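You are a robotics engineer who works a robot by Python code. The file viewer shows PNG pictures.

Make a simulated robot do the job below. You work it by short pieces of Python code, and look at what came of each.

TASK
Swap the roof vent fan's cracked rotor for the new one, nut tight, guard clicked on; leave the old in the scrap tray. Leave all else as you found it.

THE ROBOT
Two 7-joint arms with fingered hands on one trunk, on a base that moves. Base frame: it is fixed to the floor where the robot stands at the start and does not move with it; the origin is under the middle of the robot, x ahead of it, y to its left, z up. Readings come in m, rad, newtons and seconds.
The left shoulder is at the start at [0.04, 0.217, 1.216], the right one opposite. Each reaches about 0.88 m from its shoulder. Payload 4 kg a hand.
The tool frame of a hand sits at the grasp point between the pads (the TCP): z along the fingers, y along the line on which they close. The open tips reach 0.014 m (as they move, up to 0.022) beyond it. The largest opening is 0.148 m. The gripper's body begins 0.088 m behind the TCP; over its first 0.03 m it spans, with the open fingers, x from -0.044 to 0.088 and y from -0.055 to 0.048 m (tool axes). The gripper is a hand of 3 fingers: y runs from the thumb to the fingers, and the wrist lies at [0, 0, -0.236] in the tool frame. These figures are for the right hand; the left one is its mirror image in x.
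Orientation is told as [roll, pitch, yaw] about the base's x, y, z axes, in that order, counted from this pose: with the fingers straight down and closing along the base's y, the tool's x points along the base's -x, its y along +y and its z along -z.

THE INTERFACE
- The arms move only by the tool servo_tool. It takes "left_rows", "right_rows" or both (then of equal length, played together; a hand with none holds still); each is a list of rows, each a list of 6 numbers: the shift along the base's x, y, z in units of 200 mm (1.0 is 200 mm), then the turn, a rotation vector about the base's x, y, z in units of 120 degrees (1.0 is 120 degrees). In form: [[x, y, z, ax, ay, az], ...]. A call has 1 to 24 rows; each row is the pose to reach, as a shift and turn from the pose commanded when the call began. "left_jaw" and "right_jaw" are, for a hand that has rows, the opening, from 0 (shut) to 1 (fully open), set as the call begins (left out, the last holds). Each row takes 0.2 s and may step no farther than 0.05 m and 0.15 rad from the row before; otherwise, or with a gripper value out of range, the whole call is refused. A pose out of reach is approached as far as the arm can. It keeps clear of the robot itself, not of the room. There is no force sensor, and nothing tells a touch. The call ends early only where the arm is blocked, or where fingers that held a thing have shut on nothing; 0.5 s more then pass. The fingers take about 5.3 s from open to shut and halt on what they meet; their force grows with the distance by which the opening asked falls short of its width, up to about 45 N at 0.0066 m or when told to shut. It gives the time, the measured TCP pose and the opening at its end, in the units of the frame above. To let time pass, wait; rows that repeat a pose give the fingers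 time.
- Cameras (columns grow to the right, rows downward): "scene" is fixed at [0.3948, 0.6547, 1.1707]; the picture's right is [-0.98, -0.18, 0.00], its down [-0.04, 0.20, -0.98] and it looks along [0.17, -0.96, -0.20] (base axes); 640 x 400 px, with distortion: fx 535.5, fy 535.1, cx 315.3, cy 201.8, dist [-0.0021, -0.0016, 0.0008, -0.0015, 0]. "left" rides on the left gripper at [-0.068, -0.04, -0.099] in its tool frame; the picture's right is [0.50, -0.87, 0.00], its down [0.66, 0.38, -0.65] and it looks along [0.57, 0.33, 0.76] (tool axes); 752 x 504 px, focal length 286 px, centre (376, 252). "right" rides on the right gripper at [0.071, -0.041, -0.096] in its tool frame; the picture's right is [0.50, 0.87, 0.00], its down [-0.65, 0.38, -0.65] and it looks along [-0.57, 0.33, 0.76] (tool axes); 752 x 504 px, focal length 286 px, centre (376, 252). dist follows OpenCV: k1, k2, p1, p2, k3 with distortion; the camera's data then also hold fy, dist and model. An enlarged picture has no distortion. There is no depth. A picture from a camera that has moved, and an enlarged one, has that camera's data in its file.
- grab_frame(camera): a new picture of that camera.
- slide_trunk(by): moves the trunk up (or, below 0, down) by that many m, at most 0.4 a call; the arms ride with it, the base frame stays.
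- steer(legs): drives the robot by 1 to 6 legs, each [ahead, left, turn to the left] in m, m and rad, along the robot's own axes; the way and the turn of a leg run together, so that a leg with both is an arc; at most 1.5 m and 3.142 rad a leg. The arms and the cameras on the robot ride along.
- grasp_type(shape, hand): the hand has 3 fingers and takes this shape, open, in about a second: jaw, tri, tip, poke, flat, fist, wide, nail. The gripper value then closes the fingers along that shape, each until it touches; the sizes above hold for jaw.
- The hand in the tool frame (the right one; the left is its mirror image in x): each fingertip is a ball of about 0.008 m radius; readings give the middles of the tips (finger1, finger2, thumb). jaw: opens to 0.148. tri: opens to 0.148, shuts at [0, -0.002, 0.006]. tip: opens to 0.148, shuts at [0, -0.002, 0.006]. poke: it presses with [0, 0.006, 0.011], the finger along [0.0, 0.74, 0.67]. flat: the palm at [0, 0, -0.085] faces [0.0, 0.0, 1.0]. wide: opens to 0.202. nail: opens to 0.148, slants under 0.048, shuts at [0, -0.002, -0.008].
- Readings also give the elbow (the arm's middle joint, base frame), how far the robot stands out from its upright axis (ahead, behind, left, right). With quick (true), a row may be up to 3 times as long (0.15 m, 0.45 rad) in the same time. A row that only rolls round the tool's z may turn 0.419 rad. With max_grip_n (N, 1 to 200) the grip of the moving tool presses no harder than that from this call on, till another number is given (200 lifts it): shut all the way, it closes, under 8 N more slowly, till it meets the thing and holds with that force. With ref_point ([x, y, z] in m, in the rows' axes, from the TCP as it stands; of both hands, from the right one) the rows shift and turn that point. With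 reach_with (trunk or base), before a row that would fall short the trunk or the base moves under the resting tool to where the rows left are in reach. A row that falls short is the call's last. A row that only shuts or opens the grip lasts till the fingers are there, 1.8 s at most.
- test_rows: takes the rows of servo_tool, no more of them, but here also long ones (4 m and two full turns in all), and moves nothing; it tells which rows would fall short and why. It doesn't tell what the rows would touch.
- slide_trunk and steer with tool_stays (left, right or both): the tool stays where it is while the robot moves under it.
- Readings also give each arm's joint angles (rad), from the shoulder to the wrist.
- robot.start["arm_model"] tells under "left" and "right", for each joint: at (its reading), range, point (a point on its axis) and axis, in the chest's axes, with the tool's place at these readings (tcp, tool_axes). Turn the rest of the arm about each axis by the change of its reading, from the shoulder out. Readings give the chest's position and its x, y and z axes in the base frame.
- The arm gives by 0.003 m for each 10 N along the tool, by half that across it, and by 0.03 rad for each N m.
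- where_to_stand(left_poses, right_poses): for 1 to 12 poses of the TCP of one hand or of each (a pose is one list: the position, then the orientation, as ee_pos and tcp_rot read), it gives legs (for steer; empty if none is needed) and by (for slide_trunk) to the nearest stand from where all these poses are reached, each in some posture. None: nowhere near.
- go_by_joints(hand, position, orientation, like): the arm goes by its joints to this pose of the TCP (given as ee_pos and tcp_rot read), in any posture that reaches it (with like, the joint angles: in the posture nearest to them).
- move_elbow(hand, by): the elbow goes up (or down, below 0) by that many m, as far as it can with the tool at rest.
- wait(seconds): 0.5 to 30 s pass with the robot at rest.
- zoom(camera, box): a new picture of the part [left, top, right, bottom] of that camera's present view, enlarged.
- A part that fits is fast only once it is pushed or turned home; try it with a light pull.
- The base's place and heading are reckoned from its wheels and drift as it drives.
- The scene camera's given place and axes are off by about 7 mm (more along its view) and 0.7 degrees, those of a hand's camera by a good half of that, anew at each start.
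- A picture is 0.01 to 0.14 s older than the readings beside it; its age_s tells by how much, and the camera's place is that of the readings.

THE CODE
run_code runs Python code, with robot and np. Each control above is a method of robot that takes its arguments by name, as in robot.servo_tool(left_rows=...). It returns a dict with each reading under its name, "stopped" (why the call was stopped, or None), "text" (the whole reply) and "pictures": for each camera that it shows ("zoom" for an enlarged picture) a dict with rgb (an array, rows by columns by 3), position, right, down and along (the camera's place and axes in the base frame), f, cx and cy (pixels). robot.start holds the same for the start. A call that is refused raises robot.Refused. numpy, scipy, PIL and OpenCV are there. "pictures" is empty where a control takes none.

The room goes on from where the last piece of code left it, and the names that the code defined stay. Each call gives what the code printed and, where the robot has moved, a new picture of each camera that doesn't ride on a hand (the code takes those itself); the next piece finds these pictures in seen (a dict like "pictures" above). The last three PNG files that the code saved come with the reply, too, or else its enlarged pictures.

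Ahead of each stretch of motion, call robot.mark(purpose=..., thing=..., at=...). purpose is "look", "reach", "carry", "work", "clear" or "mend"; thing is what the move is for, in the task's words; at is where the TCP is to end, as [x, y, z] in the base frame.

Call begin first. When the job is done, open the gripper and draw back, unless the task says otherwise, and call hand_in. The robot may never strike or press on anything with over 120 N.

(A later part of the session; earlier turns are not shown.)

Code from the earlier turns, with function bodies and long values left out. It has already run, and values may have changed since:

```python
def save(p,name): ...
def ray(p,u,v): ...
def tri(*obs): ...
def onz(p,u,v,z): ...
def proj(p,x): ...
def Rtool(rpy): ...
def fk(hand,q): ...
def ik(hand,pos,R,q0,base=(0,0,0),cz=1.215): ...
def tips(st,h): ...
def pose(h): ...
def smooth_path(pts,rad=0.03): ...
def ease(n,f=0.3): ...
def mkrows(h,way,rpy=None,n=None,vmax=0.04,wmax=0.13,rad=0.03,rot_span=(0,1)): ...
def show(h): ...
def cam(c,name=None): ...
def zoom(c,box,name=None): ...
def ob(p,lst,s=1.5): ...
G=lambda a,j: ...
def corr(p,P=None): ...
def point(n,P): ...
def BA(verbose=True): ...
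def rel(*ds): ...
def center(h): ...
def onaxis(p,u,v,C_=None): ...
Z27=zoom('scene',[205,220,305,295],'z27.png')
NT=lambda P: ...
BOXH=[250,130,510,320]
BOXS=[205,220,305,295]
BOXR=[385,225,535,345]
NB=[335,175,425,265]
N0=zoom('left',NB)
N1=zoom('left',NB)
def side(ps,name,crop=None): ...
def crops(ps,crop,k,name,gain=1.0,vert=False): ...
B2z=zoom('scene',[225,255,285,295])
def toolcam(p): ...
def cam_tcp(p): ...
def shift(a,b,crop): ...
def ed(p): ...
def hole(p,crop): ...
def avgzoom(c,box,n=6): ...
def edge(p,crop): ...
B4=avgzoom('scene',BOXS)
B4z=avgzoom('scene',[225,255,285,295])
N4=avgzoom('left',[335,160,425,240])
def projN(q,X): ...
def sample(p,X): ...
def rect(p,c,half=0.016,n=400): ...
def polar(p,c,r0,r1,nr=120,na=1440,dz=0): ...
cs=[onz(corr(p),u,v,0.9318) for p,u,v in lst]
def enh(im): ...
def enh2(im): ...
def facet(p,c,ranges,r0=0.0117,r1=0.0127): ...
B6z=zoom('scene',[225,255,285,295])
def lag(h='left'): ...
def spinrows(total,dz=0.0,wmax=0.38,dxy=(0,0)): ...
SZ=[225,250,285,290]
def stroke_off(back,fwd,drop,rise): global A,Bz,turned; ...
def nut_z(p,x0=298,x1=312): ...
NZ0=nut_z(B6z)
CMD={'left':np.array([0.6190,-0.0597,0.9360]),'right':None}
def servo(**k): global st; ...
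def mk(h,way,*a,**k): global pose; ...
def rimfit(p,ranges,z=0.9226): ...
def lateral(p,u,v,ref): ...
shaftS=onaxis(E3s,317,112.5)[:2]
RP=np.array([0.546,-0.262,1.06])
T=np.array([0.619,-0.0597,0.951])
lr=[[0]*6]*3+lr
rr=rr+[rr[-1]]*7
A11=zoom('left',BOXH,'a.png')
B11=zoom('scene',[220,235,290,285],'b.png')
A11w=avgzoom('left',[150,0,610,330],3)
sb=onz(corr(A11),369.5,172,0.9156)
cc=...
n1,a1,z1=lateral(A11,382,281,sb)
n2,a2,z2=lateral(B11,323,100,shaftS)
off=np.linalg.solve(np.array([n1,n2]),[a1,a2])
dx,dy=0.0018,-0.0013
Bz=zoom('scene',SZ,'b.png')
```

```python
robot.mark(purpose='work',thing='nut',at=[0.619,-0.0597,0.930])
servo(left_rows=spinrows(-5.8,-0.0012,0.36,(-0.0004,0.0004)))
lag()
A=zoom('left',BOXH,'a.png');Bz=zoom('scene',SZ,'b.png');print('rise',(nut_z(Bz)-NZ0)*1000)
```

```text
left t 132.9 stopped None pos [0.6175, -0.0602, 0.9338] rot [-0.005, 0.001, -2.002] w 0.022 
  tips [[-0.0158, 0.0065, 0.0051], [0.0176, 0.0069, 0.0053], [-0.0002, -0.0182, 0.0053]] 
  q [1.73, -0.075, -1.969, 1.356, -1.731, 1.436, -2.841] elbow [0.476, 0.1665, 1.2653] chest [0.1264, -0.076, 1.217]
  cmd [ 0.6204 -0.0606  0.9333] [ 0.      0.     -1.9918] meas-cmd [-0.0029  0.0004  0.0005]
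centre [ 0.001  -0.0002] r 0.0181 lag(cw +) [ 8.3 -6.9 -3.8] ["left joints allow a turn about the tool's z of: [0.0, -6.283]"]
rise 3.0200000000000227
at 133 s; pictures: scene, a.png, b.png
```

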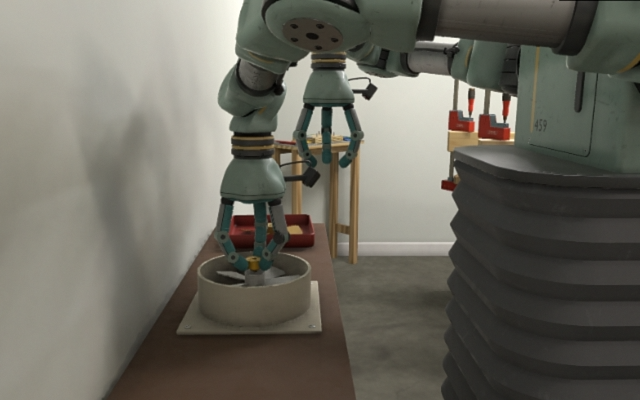

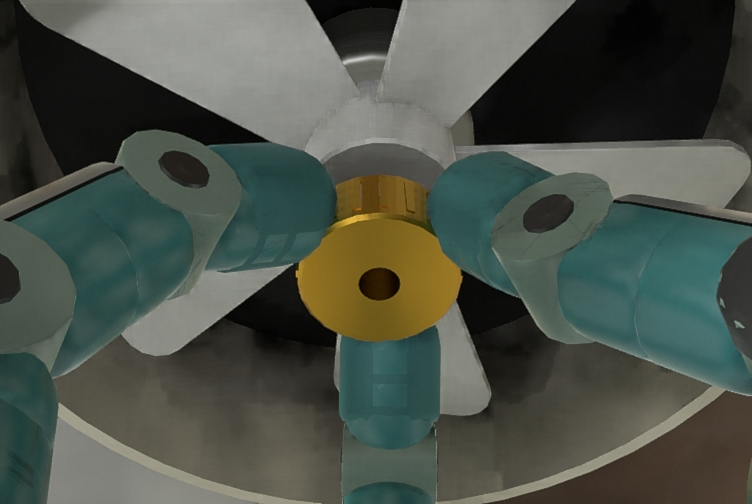

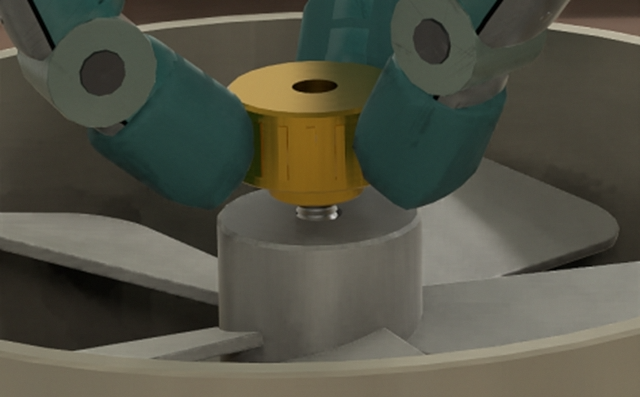

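```python
def stroke_on(back,fwd,dxy=(0,0)):
    global Bz,A
    servo(left_rows=rel([0,0,0],[0,0,0])+spinrows(back,0,0.41,dxy),left_jaw=0.245)
    servo(left_rows=rel([0,0,0],[0,0,0],[0,0,0])+spinrows(-fwd,-fwd/2/np.pi*0.001,0.40),left_jaw=0.11,max_grip_n=10)
    lag()
    A=zoom('left',BOXH,'a.png');Bz=zoom('scene',SZ,'b.png')
    z=(nut_z(Bz)-NZ0)*1000;print('rise mm',z);return z
z=3.02
for i in range(3):
    z1=stroke_on(5.7,5.7,(-0.0003,0.0003) if i==0 else (0,0))
    if abs(z-z1-0.89)>0.2: print('unexpected');break
    z=z1
```

```text
left t 138.1 stopped None pos [0.6175, -0.0583, 0.9325] rot [-0.001, -0.003, -2.584] w 0.0369 
  tips [[-0.0236, 0.0134, 0.0069], [0.0223, 0.0118, 0.0058], [-0.0002, -0.0263, 0.0062]] 
  q [1.395, -0.021, -1.463, 1.363, -2.433, 2.011, 2.618] elbow [0.4757, 0.1857, 1.1597] chest [0.1266, -0.0757, 1.2178]
  cmd [ 0.6201 -0.0603  0.9333] [ 0.     0.    -2.575] meas-cmd [-0.0026  0.002  -0.0008]
left t 143.8 stopped None pos [0.6175, -0.0601, 0.9309] rot [-0.002, -0.002, -2.002] w 0.0223 
  tips [[-0.0148, 0.0091, 0.0057], [0.0174, 0.0097, 0.0048], [0.0001, -0.0158, 0.0047]] 
  q [1.721, -0.072, -1.967, 1.361, -1.737, 1.429, -2.836] elbow [0.4777, 0.1686, 1.2639] chest [0.1256, -0.076, 1.2183]
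  cmd [ 0.6201 -0.0603  0.9324] [ 0.      0.     -1.9918] meas-cmd [-0.0026  0.0002 -0.0015]
centre [0.0014 0.0019] r 0.0178 lag(cw +) [ 6.1 -4.  -4.3] ["left joints allow a turn about the tool's z of: [0.0, -6.283]"]
rise mm 2.1200000000000108
left t 149.0 stopped None pos [0.6187, -0.0597, 0.9332] rot [-0.001, -0.006, -2.583] w 0.0371 
  tips [[-0.0235, 0.0135, 0.0063], [0.0215, 0.0141, 0.0046], [0.0004, -0.0253, 0.0048]] 
  q [1.41, -0.026, -1.485, 1.349, -2.398, 1.983, 2.628] elbow [0.4756, 0.1843, 1.1616] chest [0.126, -0.0752, 1.2184]
  cmd [ 0.6201 -0.0603  0.9324] [ 0.     0.    -2.575] meas-cmd [-0.0014  0.0006  0.0008]
left t 154.7 stopped None pos [0.6184, -0.061, 0.9307] rot [-0.002, -0.002, -2.004] w 0.0248 
  tips [[-0.0161, 0.0088, 0.0048], [0.016, 0.0089, 0.0053], [-0.0003, -0.0171, 0.0047]] 
  q [1.724, -0.072, -1.97, 1.358, -1.73, 1.428, -2.843] elbow [0.4752, 0.1695, 1.2626] chest [0.1271, -0.0774, 1.2168]
  cmd [ 0.6201 -0.0603  0.9315] [ 0.      0.     -1.9918] meas-cmd [-0.0017 -0.0007 -0.0008]
centre [-0.      0.0008] r 0.0179 lag(cw +) [ 3.6 -3.3 -0.9] ["left joints allow a turn about the tool's z of: [0.0, -6.283]"]
rise mm 1.2199999999999989
left t 159.7 stopped None pos [0.6176, -0.0593, 0.9315] rot [0.001, -0.006, -2.577] w 0.0361 
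  tips [[-0.0228, 0.0129, 0.0062], [0.022, 0.0129, 0.0056], [0.0002, -0.027, 0.0058]] 
  q [1.408, -0.023, -1.489, 1.354, -2.395, 1.976, 2.641] elbow [0.4767, 0.1847, 1.1647] chest [0.1277, -0.0748, 1.2171]
  cmd [ 0.6201 -0.0603  0.9315] [ 0.     0.    -2.575] meas-cmd [-0.0025  0.001   0.    ]
left t 165.2 stopped None pos [0.6176, -0.0595, 0.931] rot [-0.006, -0.001, -1.995] w 0.0217 
  tips [[-0.0157, 0.0094, 0.0059], [0.0175, 0.0104, 0.0053], [0.0004, -0.0184, 0.0059]] 
  q [1.721, -0.077, -1.974, 1.351, -1.728, 1.428, -2.836] elbow [0.4769, 0.1691, 1.2645] chest [0.1264, -0.0745, 1.2187]
  cmd [ 0.6201 -0.0603  0.9306] [ 0.      0.     -1.9918] meas-cmd [-0.0025  0.0008  0.0004]
centre [0.0012 0.0006] r 0.019 lag(cw +) [ 2.5  0.9 -2.3] ["left joints allow a turn about the tool's z of: [0.0, -6.283]"]
rise mm 0.3300000000000525
at 165 s; pictures: scene, a.png, b.png
```

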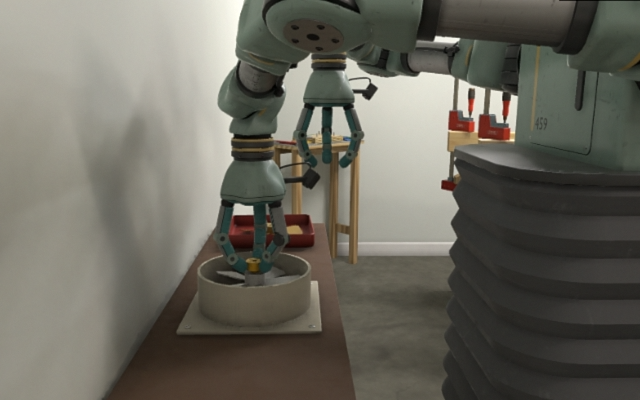

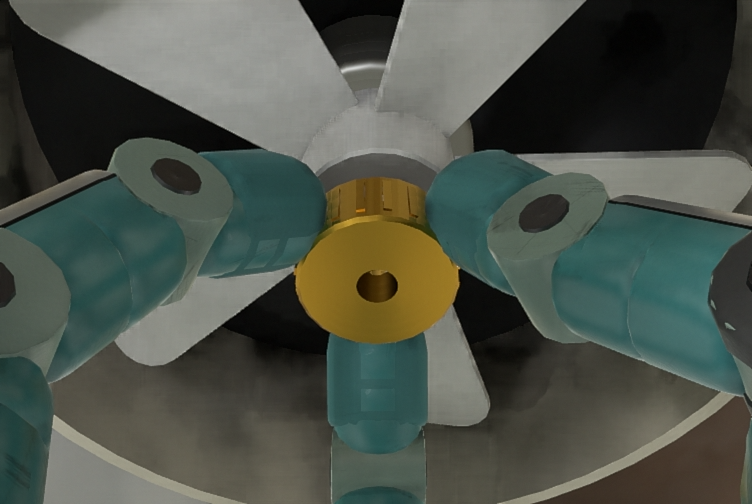

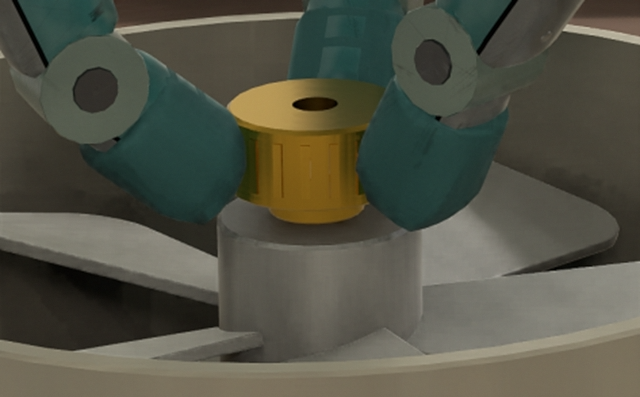

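```python
servo(left_rows=rel([0,0,0],[0,0,0])+spinrows(3.4,-0.0004,0.41,(-0.0003,0.0001)),left_jaw=0.245)
F0=avgzoom('scene',SZ,2);print('rise',(nut_z(F0)-NZ0)*1000)
servo(left_rows=rel([0,0,0],[0,0,0],[0,0,0],[0,0,0])+spinrows(-2.3,-0.0004,0.28),left_jaw=0.11,max_grip_n=20)
lag()
A=zoom('left',BOXH,'a.png');F1=avgzoom('scene',SZ,2);save(F1,'b.png');M1=zoom('left',NB,'c.png');print('rise',(nut_z(F1)-NZ0)*1000,cam_tcp(A))
```

```text
left t 169.1 stopped None pos [0.619, -0.0584, 0.9305] rot [0.0, 0.004, 1.407] w 0.0363 
  tips [[-0.0226, 0.0134, 0.0062], [0.0215, 0.0134, 0.0059], [0.0003, -0.0266, 0.0056]] 
  q [1.588, -0.03, -1.761, 1.356, -2.011, 1.655, 0.504] elbow [0.4818, 0.1795, 1.2177] chest [0.1253, -0.075, 1.2191]
  cmd [ 0.6198 -0.0602  0.9302] [0.     0.     1.4082] meas-cmd [-0.0008  0.0018  0.0003]
code36:9: RuntimeWarning: invalid value encountered in scalar divide
  vc=(w*np.arange(v-10,v+11)).sum()/w.sum()+0.5
rise nan
left t 173.2 stopped None pos [0.6188, -0.0585, 0.93] rot [0.002, 0.003, -0.897] w 0.0242 
  tips [[-0.0139, 0.0107, 0.0049], [0.0139, 0.006, 0.0056], [0.0002, -0.0187, 0.004]] 
  q [1.698, -0.066, -1.939, 1.356, -1.784, 1.466, -1.738] elbow [0.4762, 0.1688, 1.2546] chest [0.1278, -0.074, 1.2183]
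  cmd [ 0.6198 -0.0602  0.9298] [ 0.      0.     -0.8918] meas-cmd [-0.001   0.0017  0.0002]
centre [-0.0017 -0.0015] r 0.0173 lag(cw +) [-15.   -4.2   6.2] ["left joints allow a turn about the tool's z of: [1.222, -5.236]"]
rise nan (array([ 0.6204, -0.0593,  0.9297]), array([ 0.0011,  0.0029, -0.8965]))
at 173 s; pictures: scene, a.png, b.png, c.png
```

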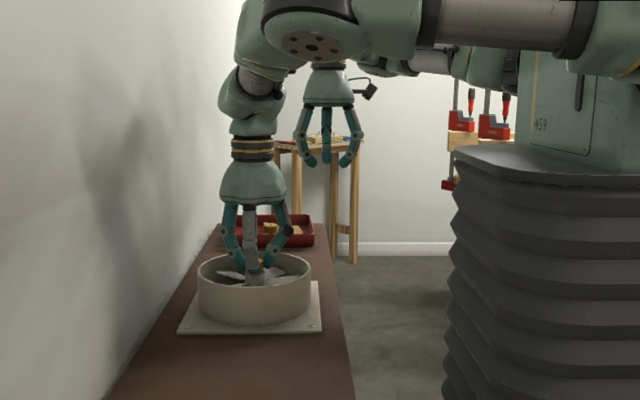

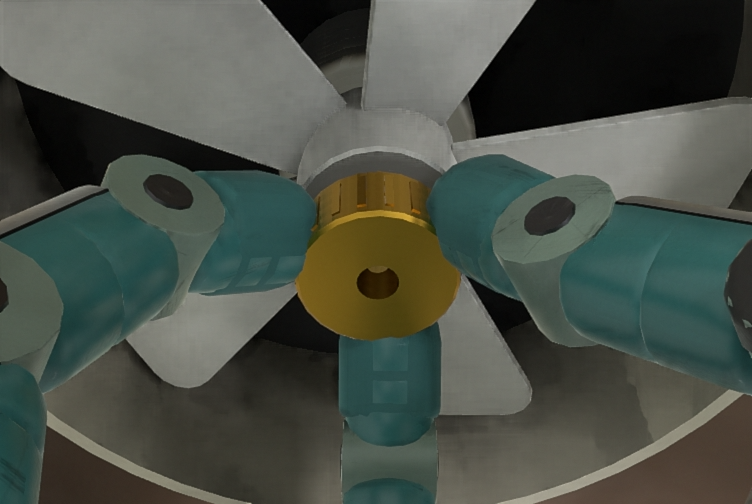

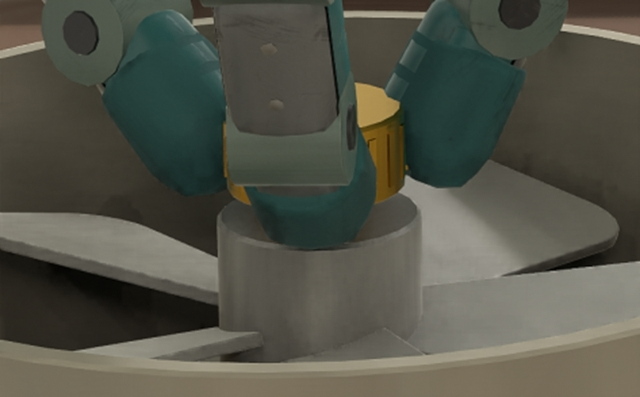

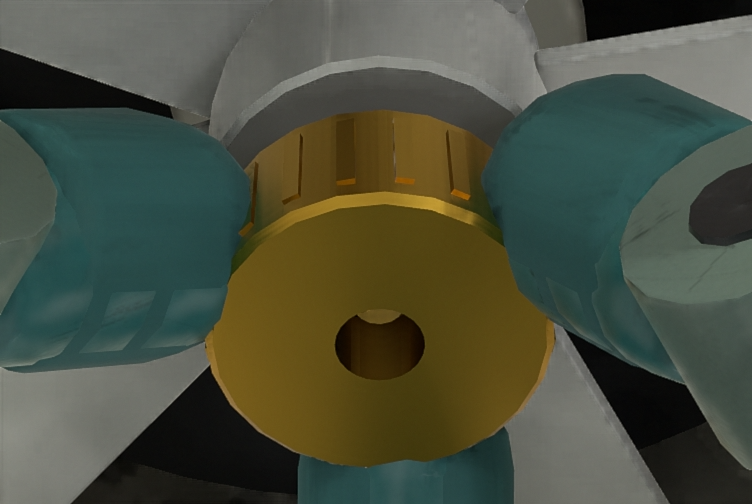

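```python
def ribs(p,hole,pts,zt=0.9318):
    q=corr(p);c=onz(q,*hole,zt);out=[]
    for uv in pts:
        x=onz(q,*uv,zt-0.0017)-c;out.append((np.degrees(np.arctan2(x[1],x[0]))%18,np.hypot(x[0],x[1])*1000))
    return np.round(out,1).tolist()
print('orig',ribs(N0,(366,328),[(370,165),(425,171),(313,171)]))
print('orig N1',ribs(N1,(352.5,331),[(423,178),(368,168)]))
print('after slip',ribs(N4,(474,239),[(454,65),(512,66),(397,81)]))
print('now',ribs(M1,(380,344),[(345,182),(405,181),(461,195)]))
servo(left_rows=rel(*[[0,0,0,0,0,-a] for a in (0.06,0.16,0.25,0.30)]))
lag()
A=zoom('left',BOXH,'a.png');F2=avgzoom('scene',SZ,2);M2=zoom('left',NB,'c.png');print(cam_tcp(A));crops([F1,F2],[200,60,440,280],3,'b.png',1.4)
```

```text
orig [[12.1, 13.0], [12.9, 13.1], [11.9, 13.0]]
orig N1 [[12.7, 13.1], [12.1, 13.1]]
after slip [[3.8, 12.9], [3.9, 12.9], [4.0, 13.0]]
now [[1.3, 13.2], [1.1, 13.1], [1.1, 13.1]]
left t 174.6 stopped None pos [0.6186, -0.0569, 0.9292] rot [0.003, 0.001, -1.193] w 0.0239 
  tips [[-0.0146, 0.0108, 0.0048], [0.0141, 0.0068, 0.0049], [0.0003, -0.0178, 0.0048]] 
  q [1.709, -0.068, -1.955, 1.36, -1.765, 1.447, -2.028] elbow [0.478, 0.1708, 1.2596] chest [0.1276, -0.0741, 1.2183]
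  cmd [ 0.6198 -0.0602  0.9298] [ 0.      0.     -1.1918] meas-cmd [-0.0012  0.0033 -0.0006]
centre [-0.0016 -0.0006] r 0.0173 lag(cw +) [-11.1  -4.7   6.2] ["left joints allow a turn about the tool's z of: [0.873, -5.411]"]
(array([ 0.6214, -0.0584,  0.9307]), array([ 0.0027,  0.0022, -1.1936]))
at 175 s; pictures: scene, a.png, c.png, b.png
```

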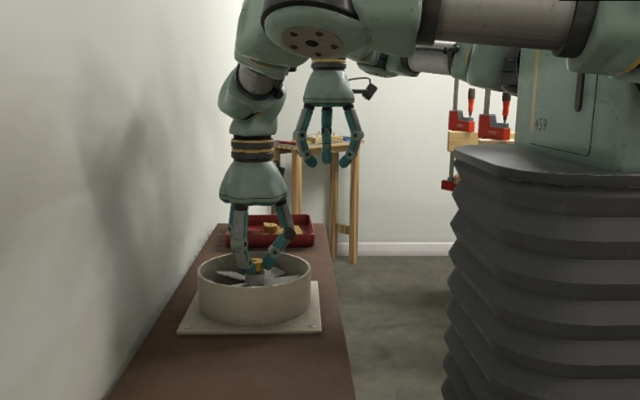

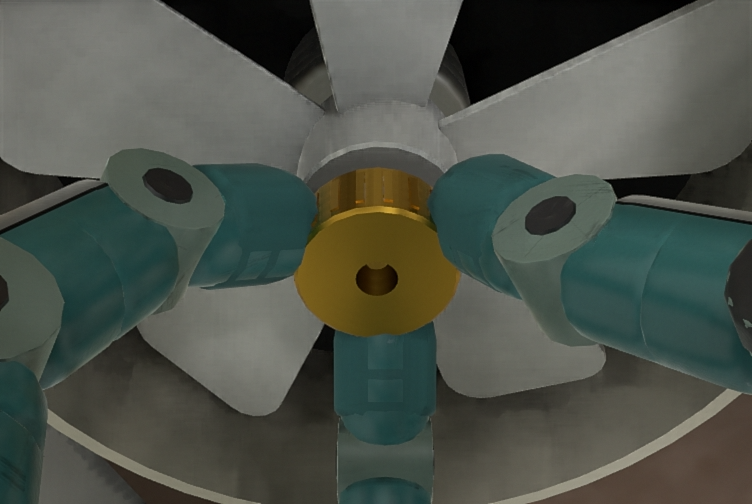

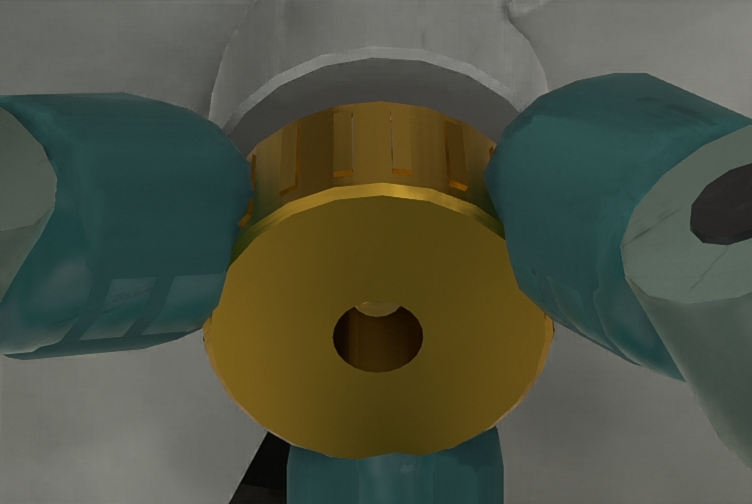

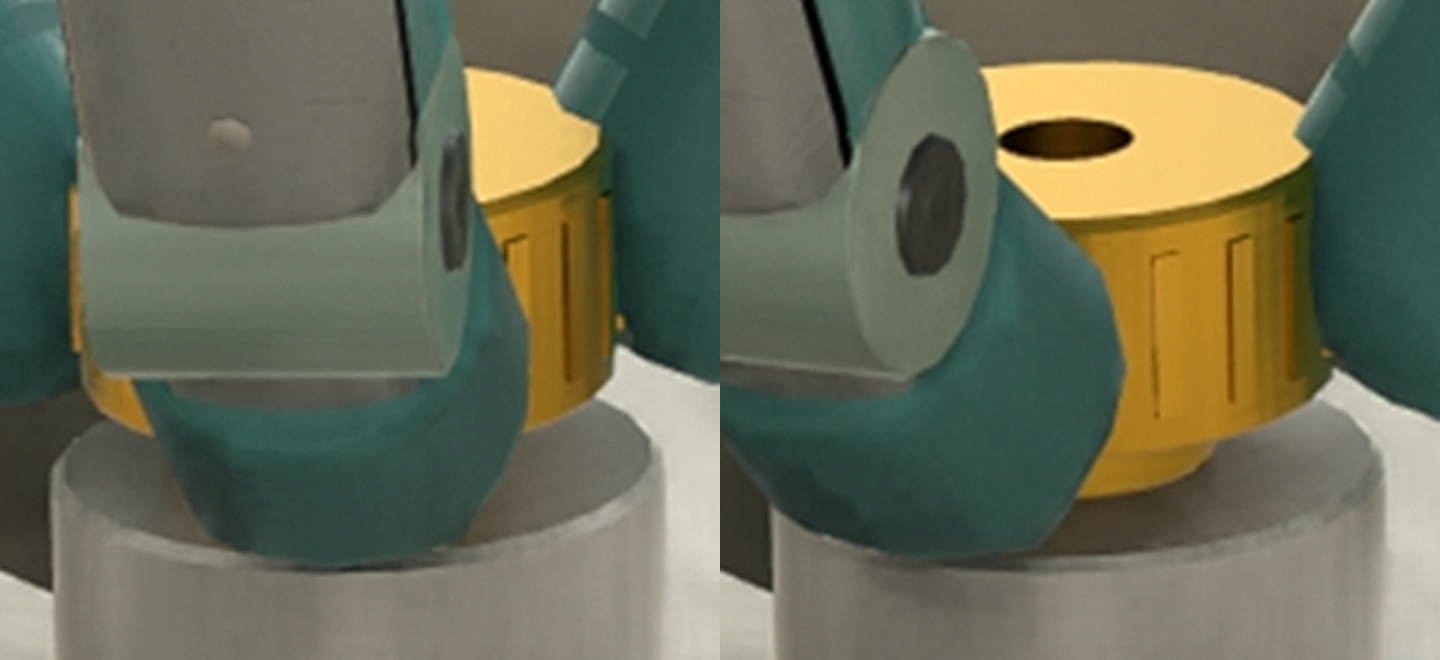

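```python
print('rise',(nut_z(F2,303,327)-nut_z(B6z,303,327))*1000,(nut_z(B2z,303,327)-nut_z(B6z,303,327))*1000)
F2b=avgzoom('scene',[225,255,285,295],2);print((nut_z(F2b,303,327)-nut_z(B6z,303,327))*1000)
print('now',ribs(M2,(378,337),[(342,174),(402,172),(458,185)]))
for p,h in ((M1,(380,344)),(M2,(378,337))):
    c=onz(corr(p),*h,0.9318);a0=int((np.degrees(cam_tcp(p)[1][2])-30)%360*4)
    print(facet(p,c,[(a0-150,a0+150)]))
print('orig',facet(N0,cs[2],[(780,1060)]),facet(N1,cs[3],[(930,1090)]))
```

```text
rise -0.040000000000040004 0.0
-0.030000000000085514
now [[2.5, 13.4], [2.5, 13.3], [2.8, 13.4]]
[(6.7, 2.9)]
[(5.5, 2.4)]
orig [(10.2, 1.0)] [(11.3, 2.3)]
at 175 s; pictures: 268_zoom.png, 269_zoom.png
```

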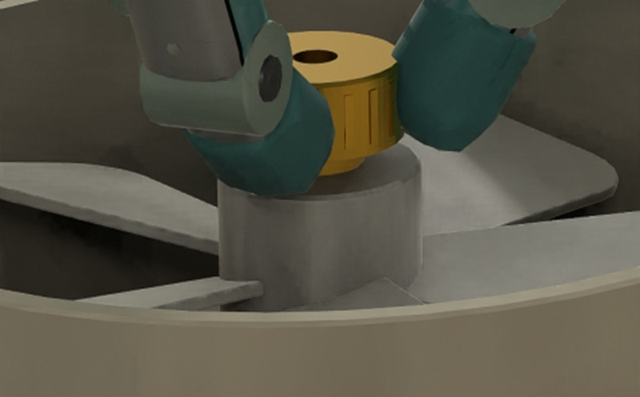

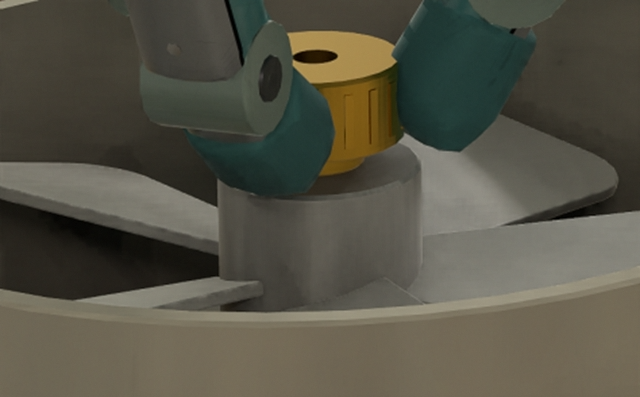

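```python
servo(left_rows=rel(*[[0,0,0,0,0,-a] for a in (0.06,0.18,0.30,0.38,0.42)]))
lag()
A=zoom('left',BOXH,'a.png');F3=avgzoom('scene',SZ,2);M3=zoom('left',NB,'c.png');print(cam_tcp(A));crops([F2,F3],[200,60,440,280],3,'b.png',1.4)
print('rise',(nut_z(F3,303,327)-nut_z(B6z,303,327))*1000)
```

```text
left t 176.0 stopped None pos [0.6116, -0.0537, 0.9304] rot [-0.011, 0.0, -1.618] w 0.021 
  tips [[-0.0099, -0.0107, -0.0035], [0.0118, 0.0071, 0.004], [-0.0004, -0.0097, 0.0006]] 
  q [1.717, -0.068, -1.972, 1.363, -1.73, 1.435, -2.457] elbow [0.477, 0.1729, 1.2618] chest [0.1231, -0.0721, 1.2178]
  cmd [ 0.6198 -0.0602  0.9298] [ 0.      0.     -1.6118] meas-cmd [-0.0082  0.0065  0.0006]
centre [-0.0071  0.008 ] r 0.0189 lag(cw +) [111.4 -32.6  20.7] ["left joints allow a turn about the tool's z of: [0.524, -5.934]"]
(array([ 0.6139, -0.0546,  0.9301]), array([-0.0113, -0.0032, -1.6178]))
rise -0.04999999999999449
at 176 s; pictures: scene, a.png, c.png, b.png
```

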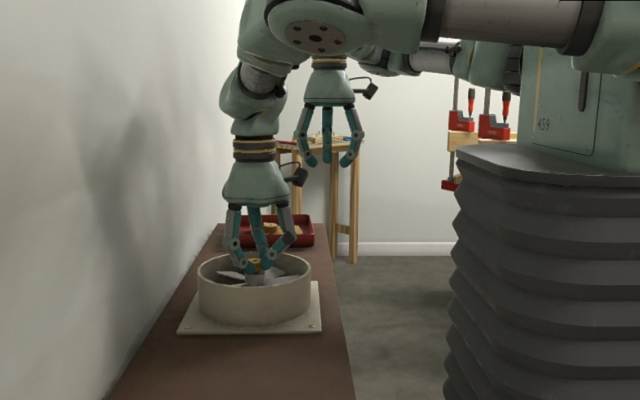

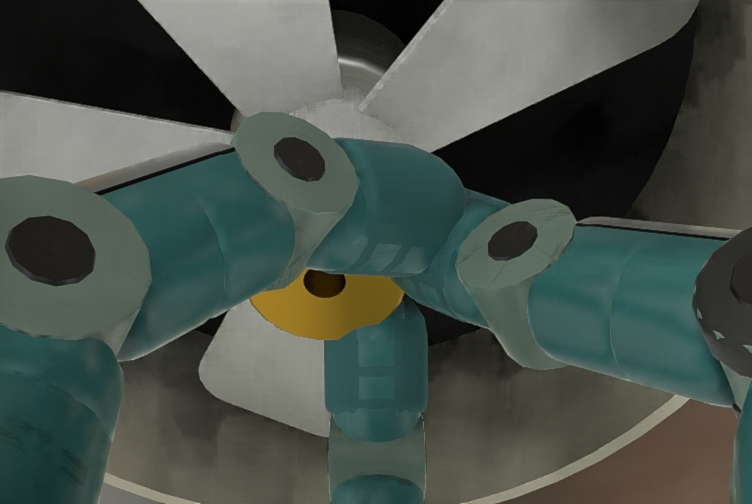

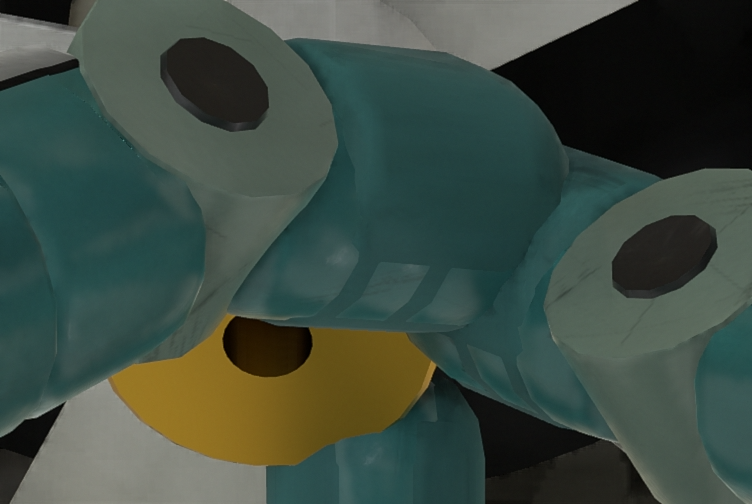

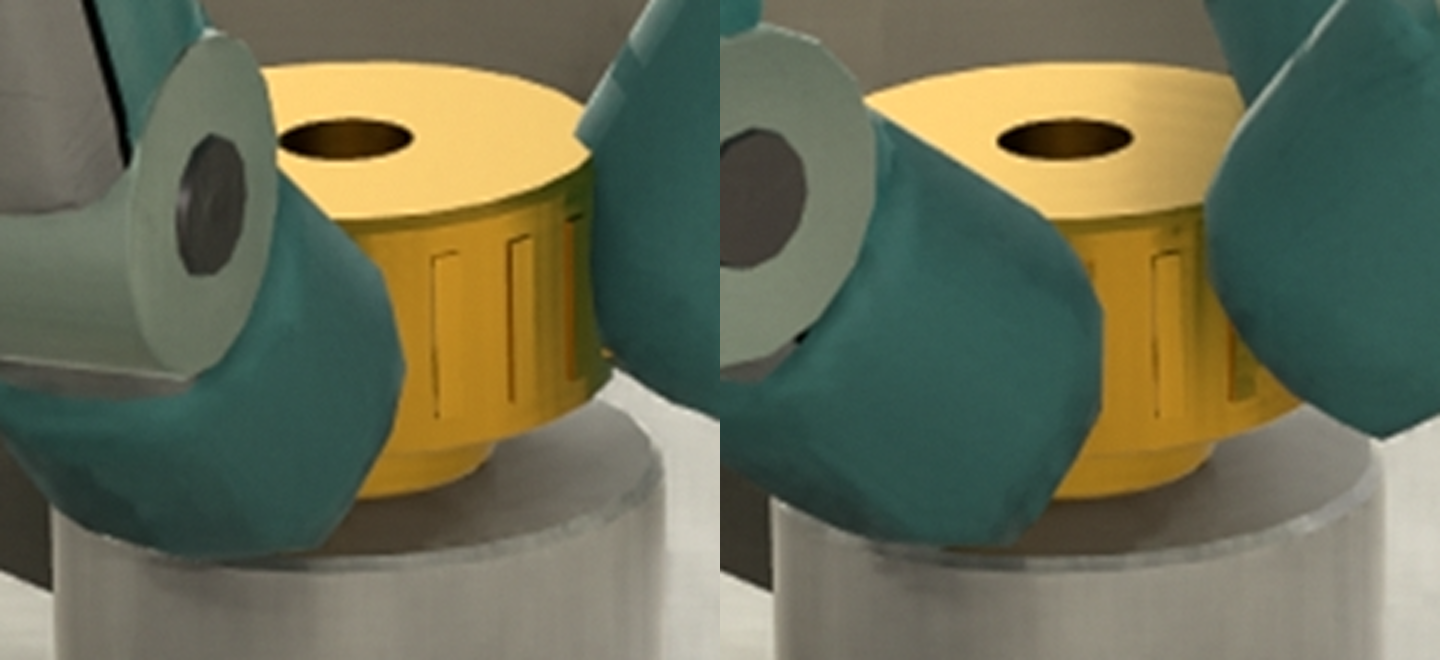

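```python
crops([M1,M2],[230,95,530,260],4,'a.png',1.6,vert=True)
crops([M1,M2],[200,330,560,480],4,'b.png',1.8,vert=True)
```

```text
at 176 s; pictures: a.png, b.png
```

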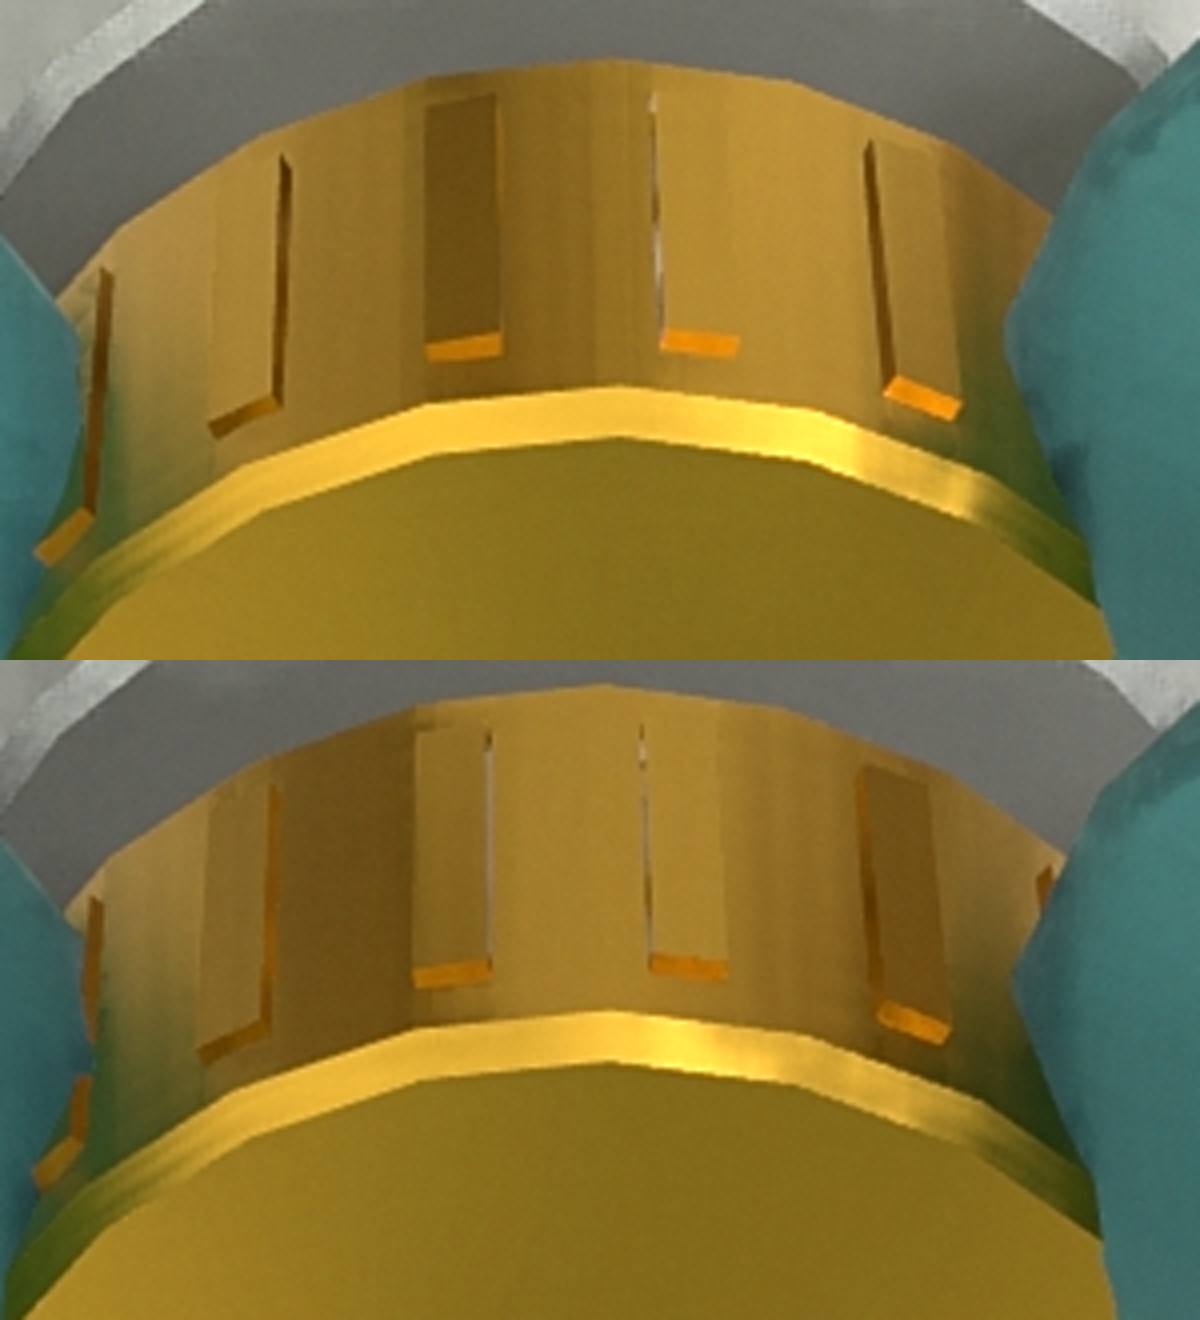

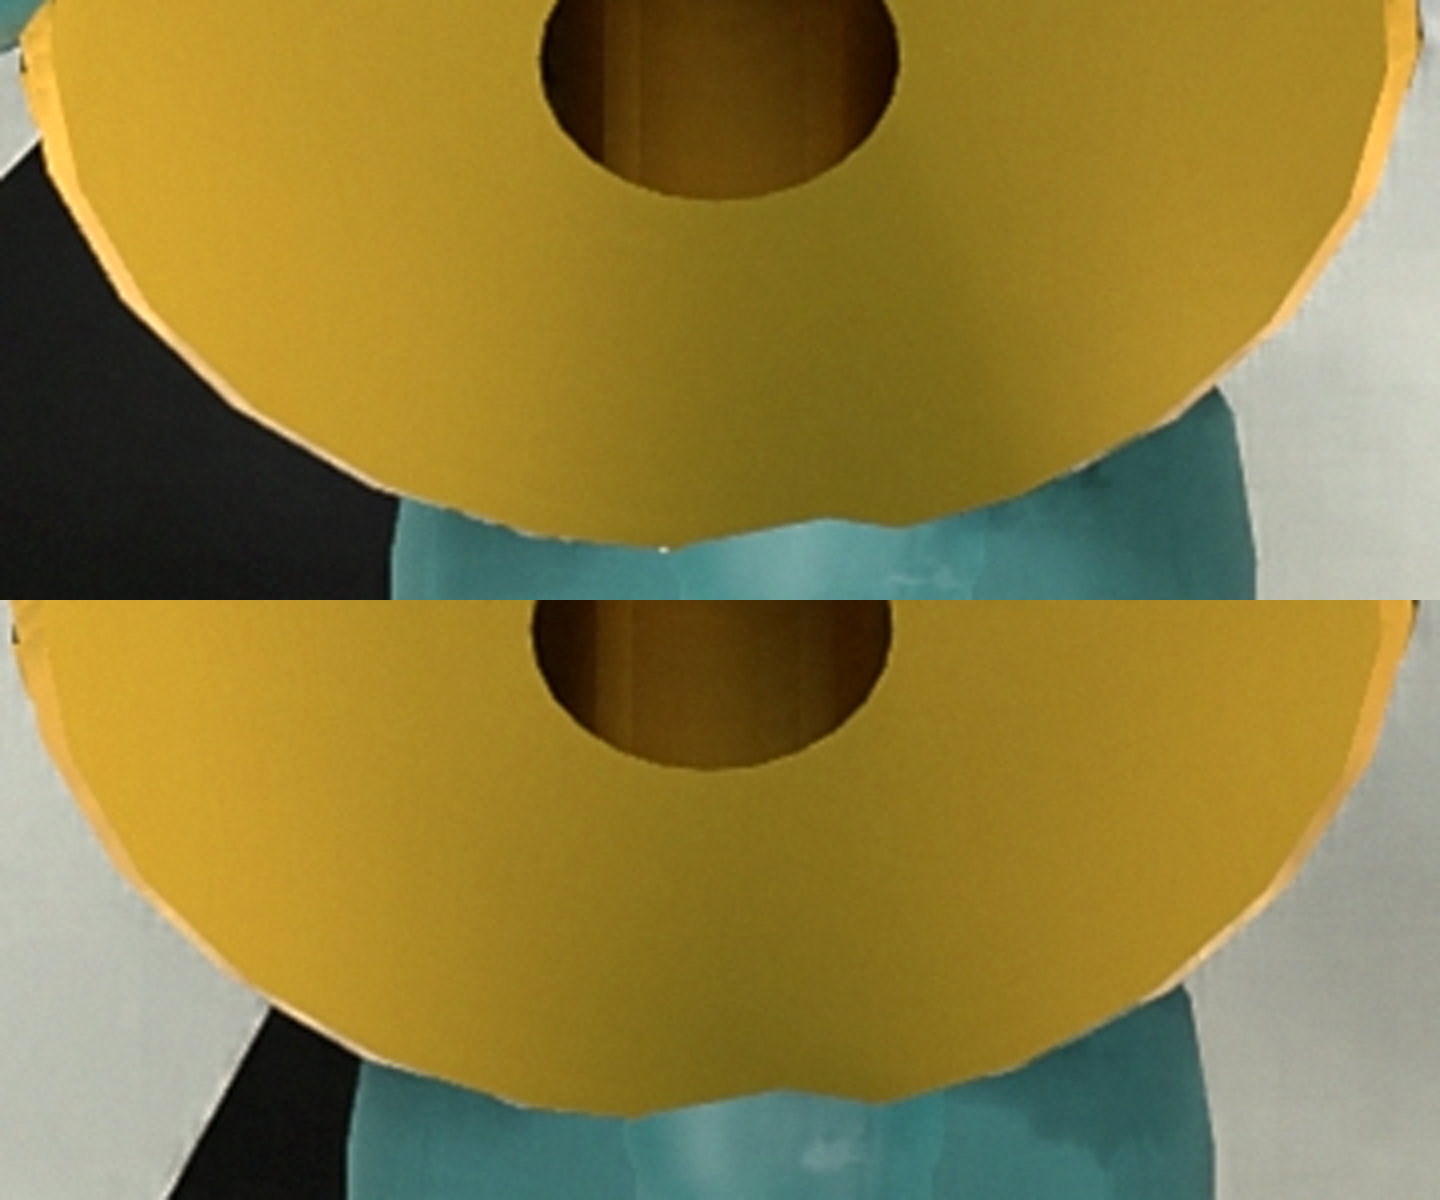

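```python
robot.mark(purpose='mend',thing='nut',at=[0.619,-0.0597,0.930])
servo(left_rows=rel([0,0,0],[0,0,0],[0,0,0]),left_jaw=0.245)
A=zoom('left',BOXH,'a.png');F4=avgzoom('scene',SZ,3);M4=avgzoom('left',NB,3);print(cam_tcp(A));save(F4,'b.png')
print('rise',(nut_z(F4,303,327)-nut_z(B4z,303,327))*1000,(nut_z(B6z,303,327)-nut_z(B4z,303,327))*1000)
F4s=avgzoom('scene',BOXS,4)
for nm,crop in [('collar bottom',[310,275,324,283]),('hole top',[310,209,324,215]),('hole bottom',[310,216,324,222])]:
    print(nm,[edge(p,crop) for p in (Z27,B4,F4s)])
crops([M2,M4],[230,95,530,260],4,'c.png',1.6,vert=True)
```

```text
left t 177.6 stopped None pos [0.6174, -0.0596, 0.9301] rot [-0.002, -0.004, -1.618] w 0.0358 
  tips [[-0.0225, 0.0128, 0.0061], [0.0227, 0.0125, 0.0062], [-0.0006, -0.026, 0.0057]] 
  q [1.719, -0.072, -1.969, 1.36, -1.737, 1.426, -2.454] elbow [0.4768, 0.1702, 1.2617] chest [0.1255, -0.0745, 1.2181]
  cmd [ 0.6198 -0.0602  0.9298] [ 0.      0.     -1.6118] meas-cmd [-0.0024  0.0006  0.0003]
(array([ 0.6192, -0.0616,  0.9316]), array([-0.0023, -0.0037, -1.6184]))
rise -0.02999999999997449 0.010000000000065512
collar bottom [np.float64(278.7), np.float64(278.65), np.float64(278.88)]
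hole top [np.float64(212.28), np.float64(212.36), np.float64(212.32)]
hole bottom [np.float64(219.03), np.float64(218.83), np.float64(219.04)]
at 178 s; pictures: scene, a.png, b.png, c.png
```

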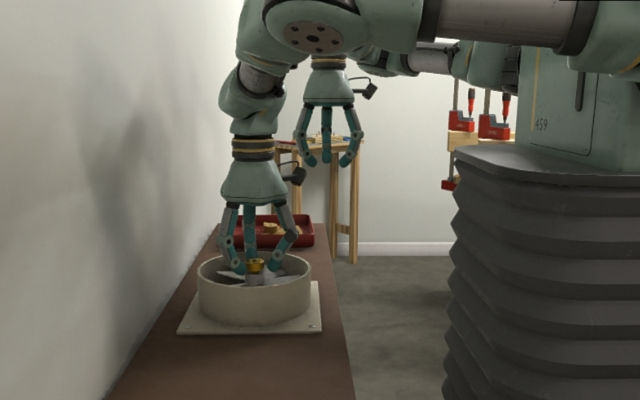

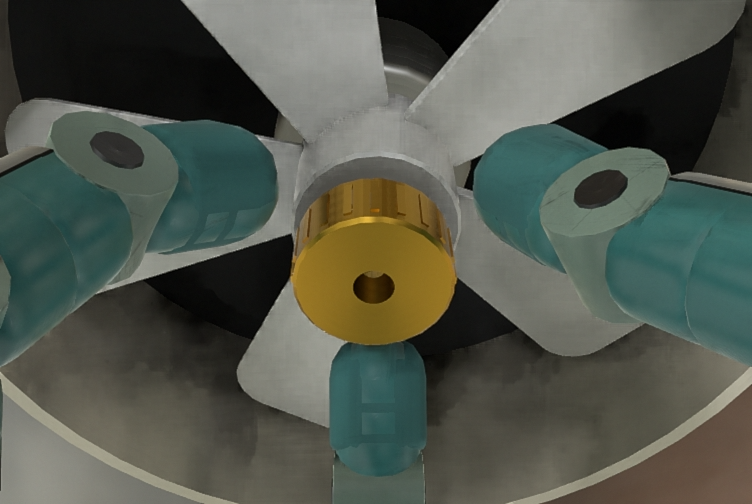

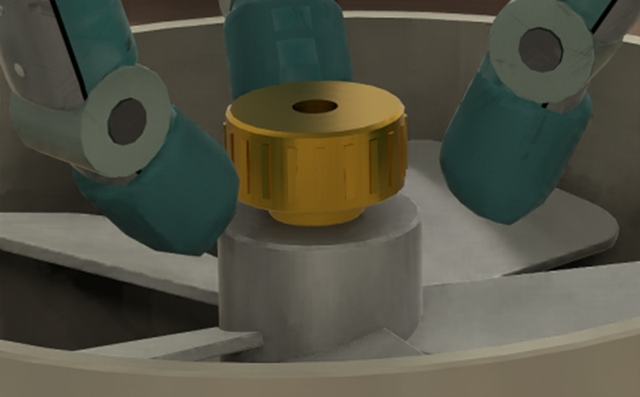

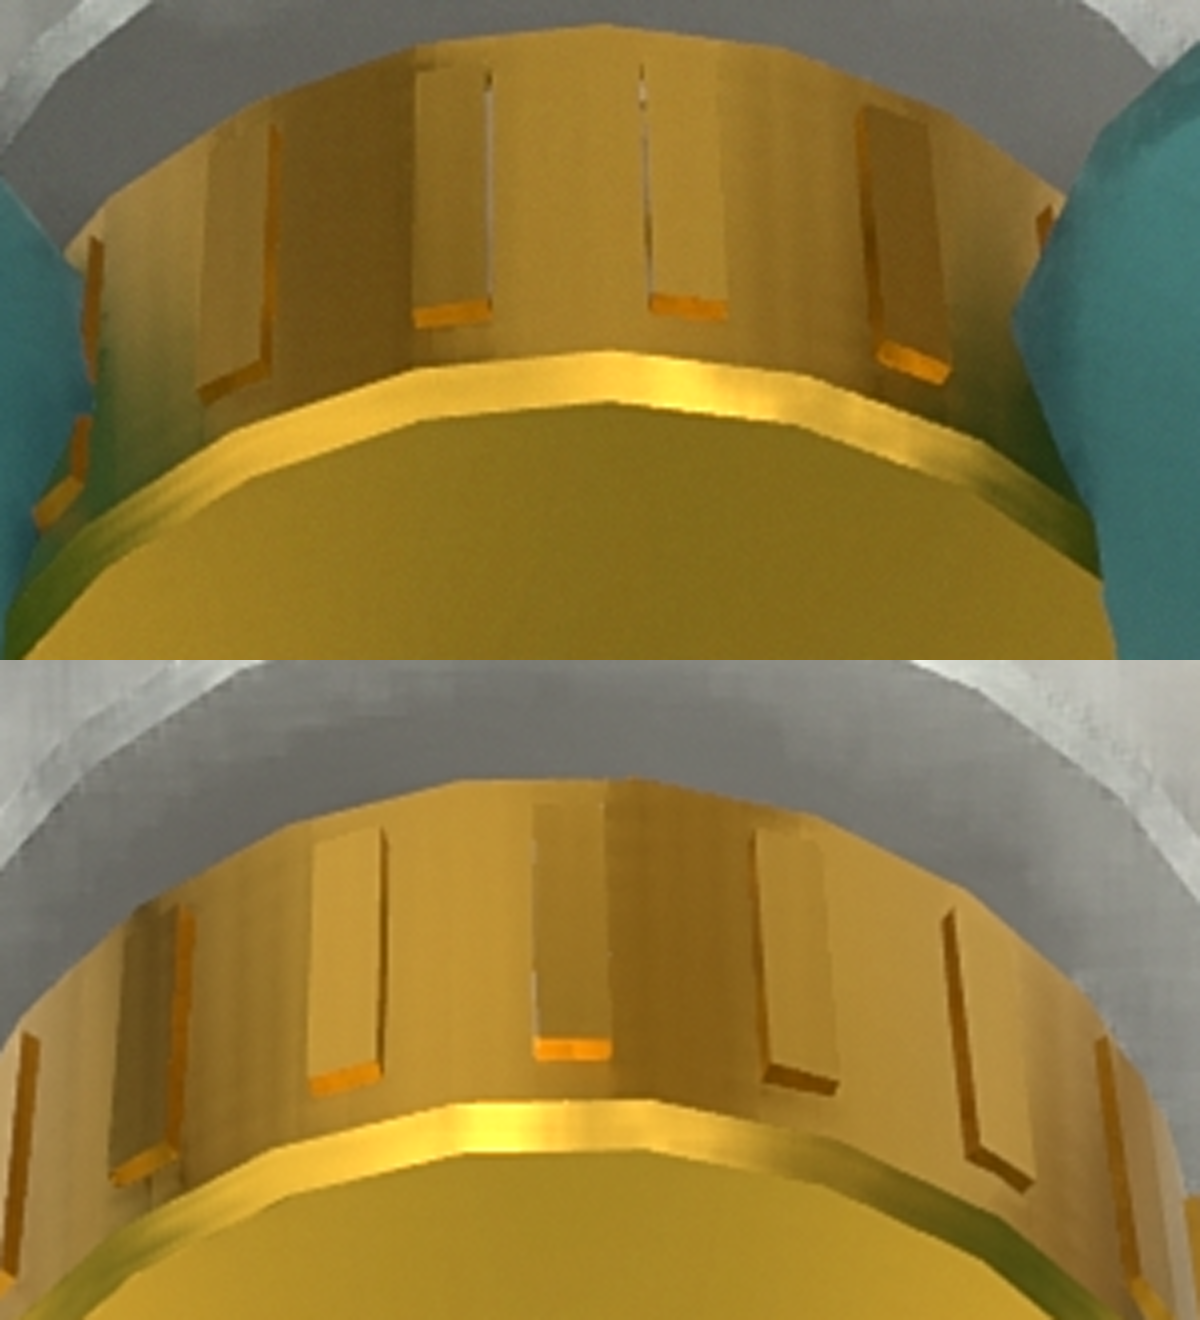

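```python
robot.mark(purpose='work',thing='nut',at=[0.619,-0.0597,0.929])
d=[0.0004,-0.0002,-0.0008]
servo(left_rows=rel(*[d+[0,0,-a] for a in (0,0,0,0,0.05,0.12,0.19,0.23)]),left_jaw=0.11,max_grip_n=20)
lag()
A=zoom('left',BOXH,'a.png');F5=avgzoom('scene',SZ,3);M5=avgzoom('left',NB,2);print(cam_tcp(A))
print('rise',(nut_z(F5,303,327)-nut_z(B4z,303,327))*1000)
crops([F4,F5],[200,60,440,280],3,'b.png',1.4);crops([M4,M5],[230,105,530,270],4,'c.png',1.6,vert=True)
```

```text
left t 180.3 stopped None pos [0.6175, -0.0599, 0.9292] rot [-0.001, 0.0, -1.844] w 0.0232 
  tips [[-0.0155, 0.0103, 0.0056], [0.0165, 0.0059, 0.0046], [0.0001, -0.0162, 0.0035]] 
  q [1.724, -0.075, -1.981, 1.361, -1.726, 1.415, -2.672] elbow [0.4757, 0.1694, 1.2628] chest [0.1287, -0.0752, 1.2169]
  cmd [ 0.6202 -0.0604  0.929 ] [ 0.      0.     -1.8418] meas-cmd [-0.0027  0.0005  0.0002]
centre [-0.0004  0.0013] r 0.0175 lag(cw +) [ -0.8 -14.9   1.7] ["left joints allow a turn about the tool's z of: [0.175, -6.109]"]
(array([ 0.6199, -0.0602,  0.9294]), array([-0.0012, -0.0003, -1.843 ]))
rise -0.03999999999992898
at 180 s; pictures: scene, a.png, b.png, c.png
```

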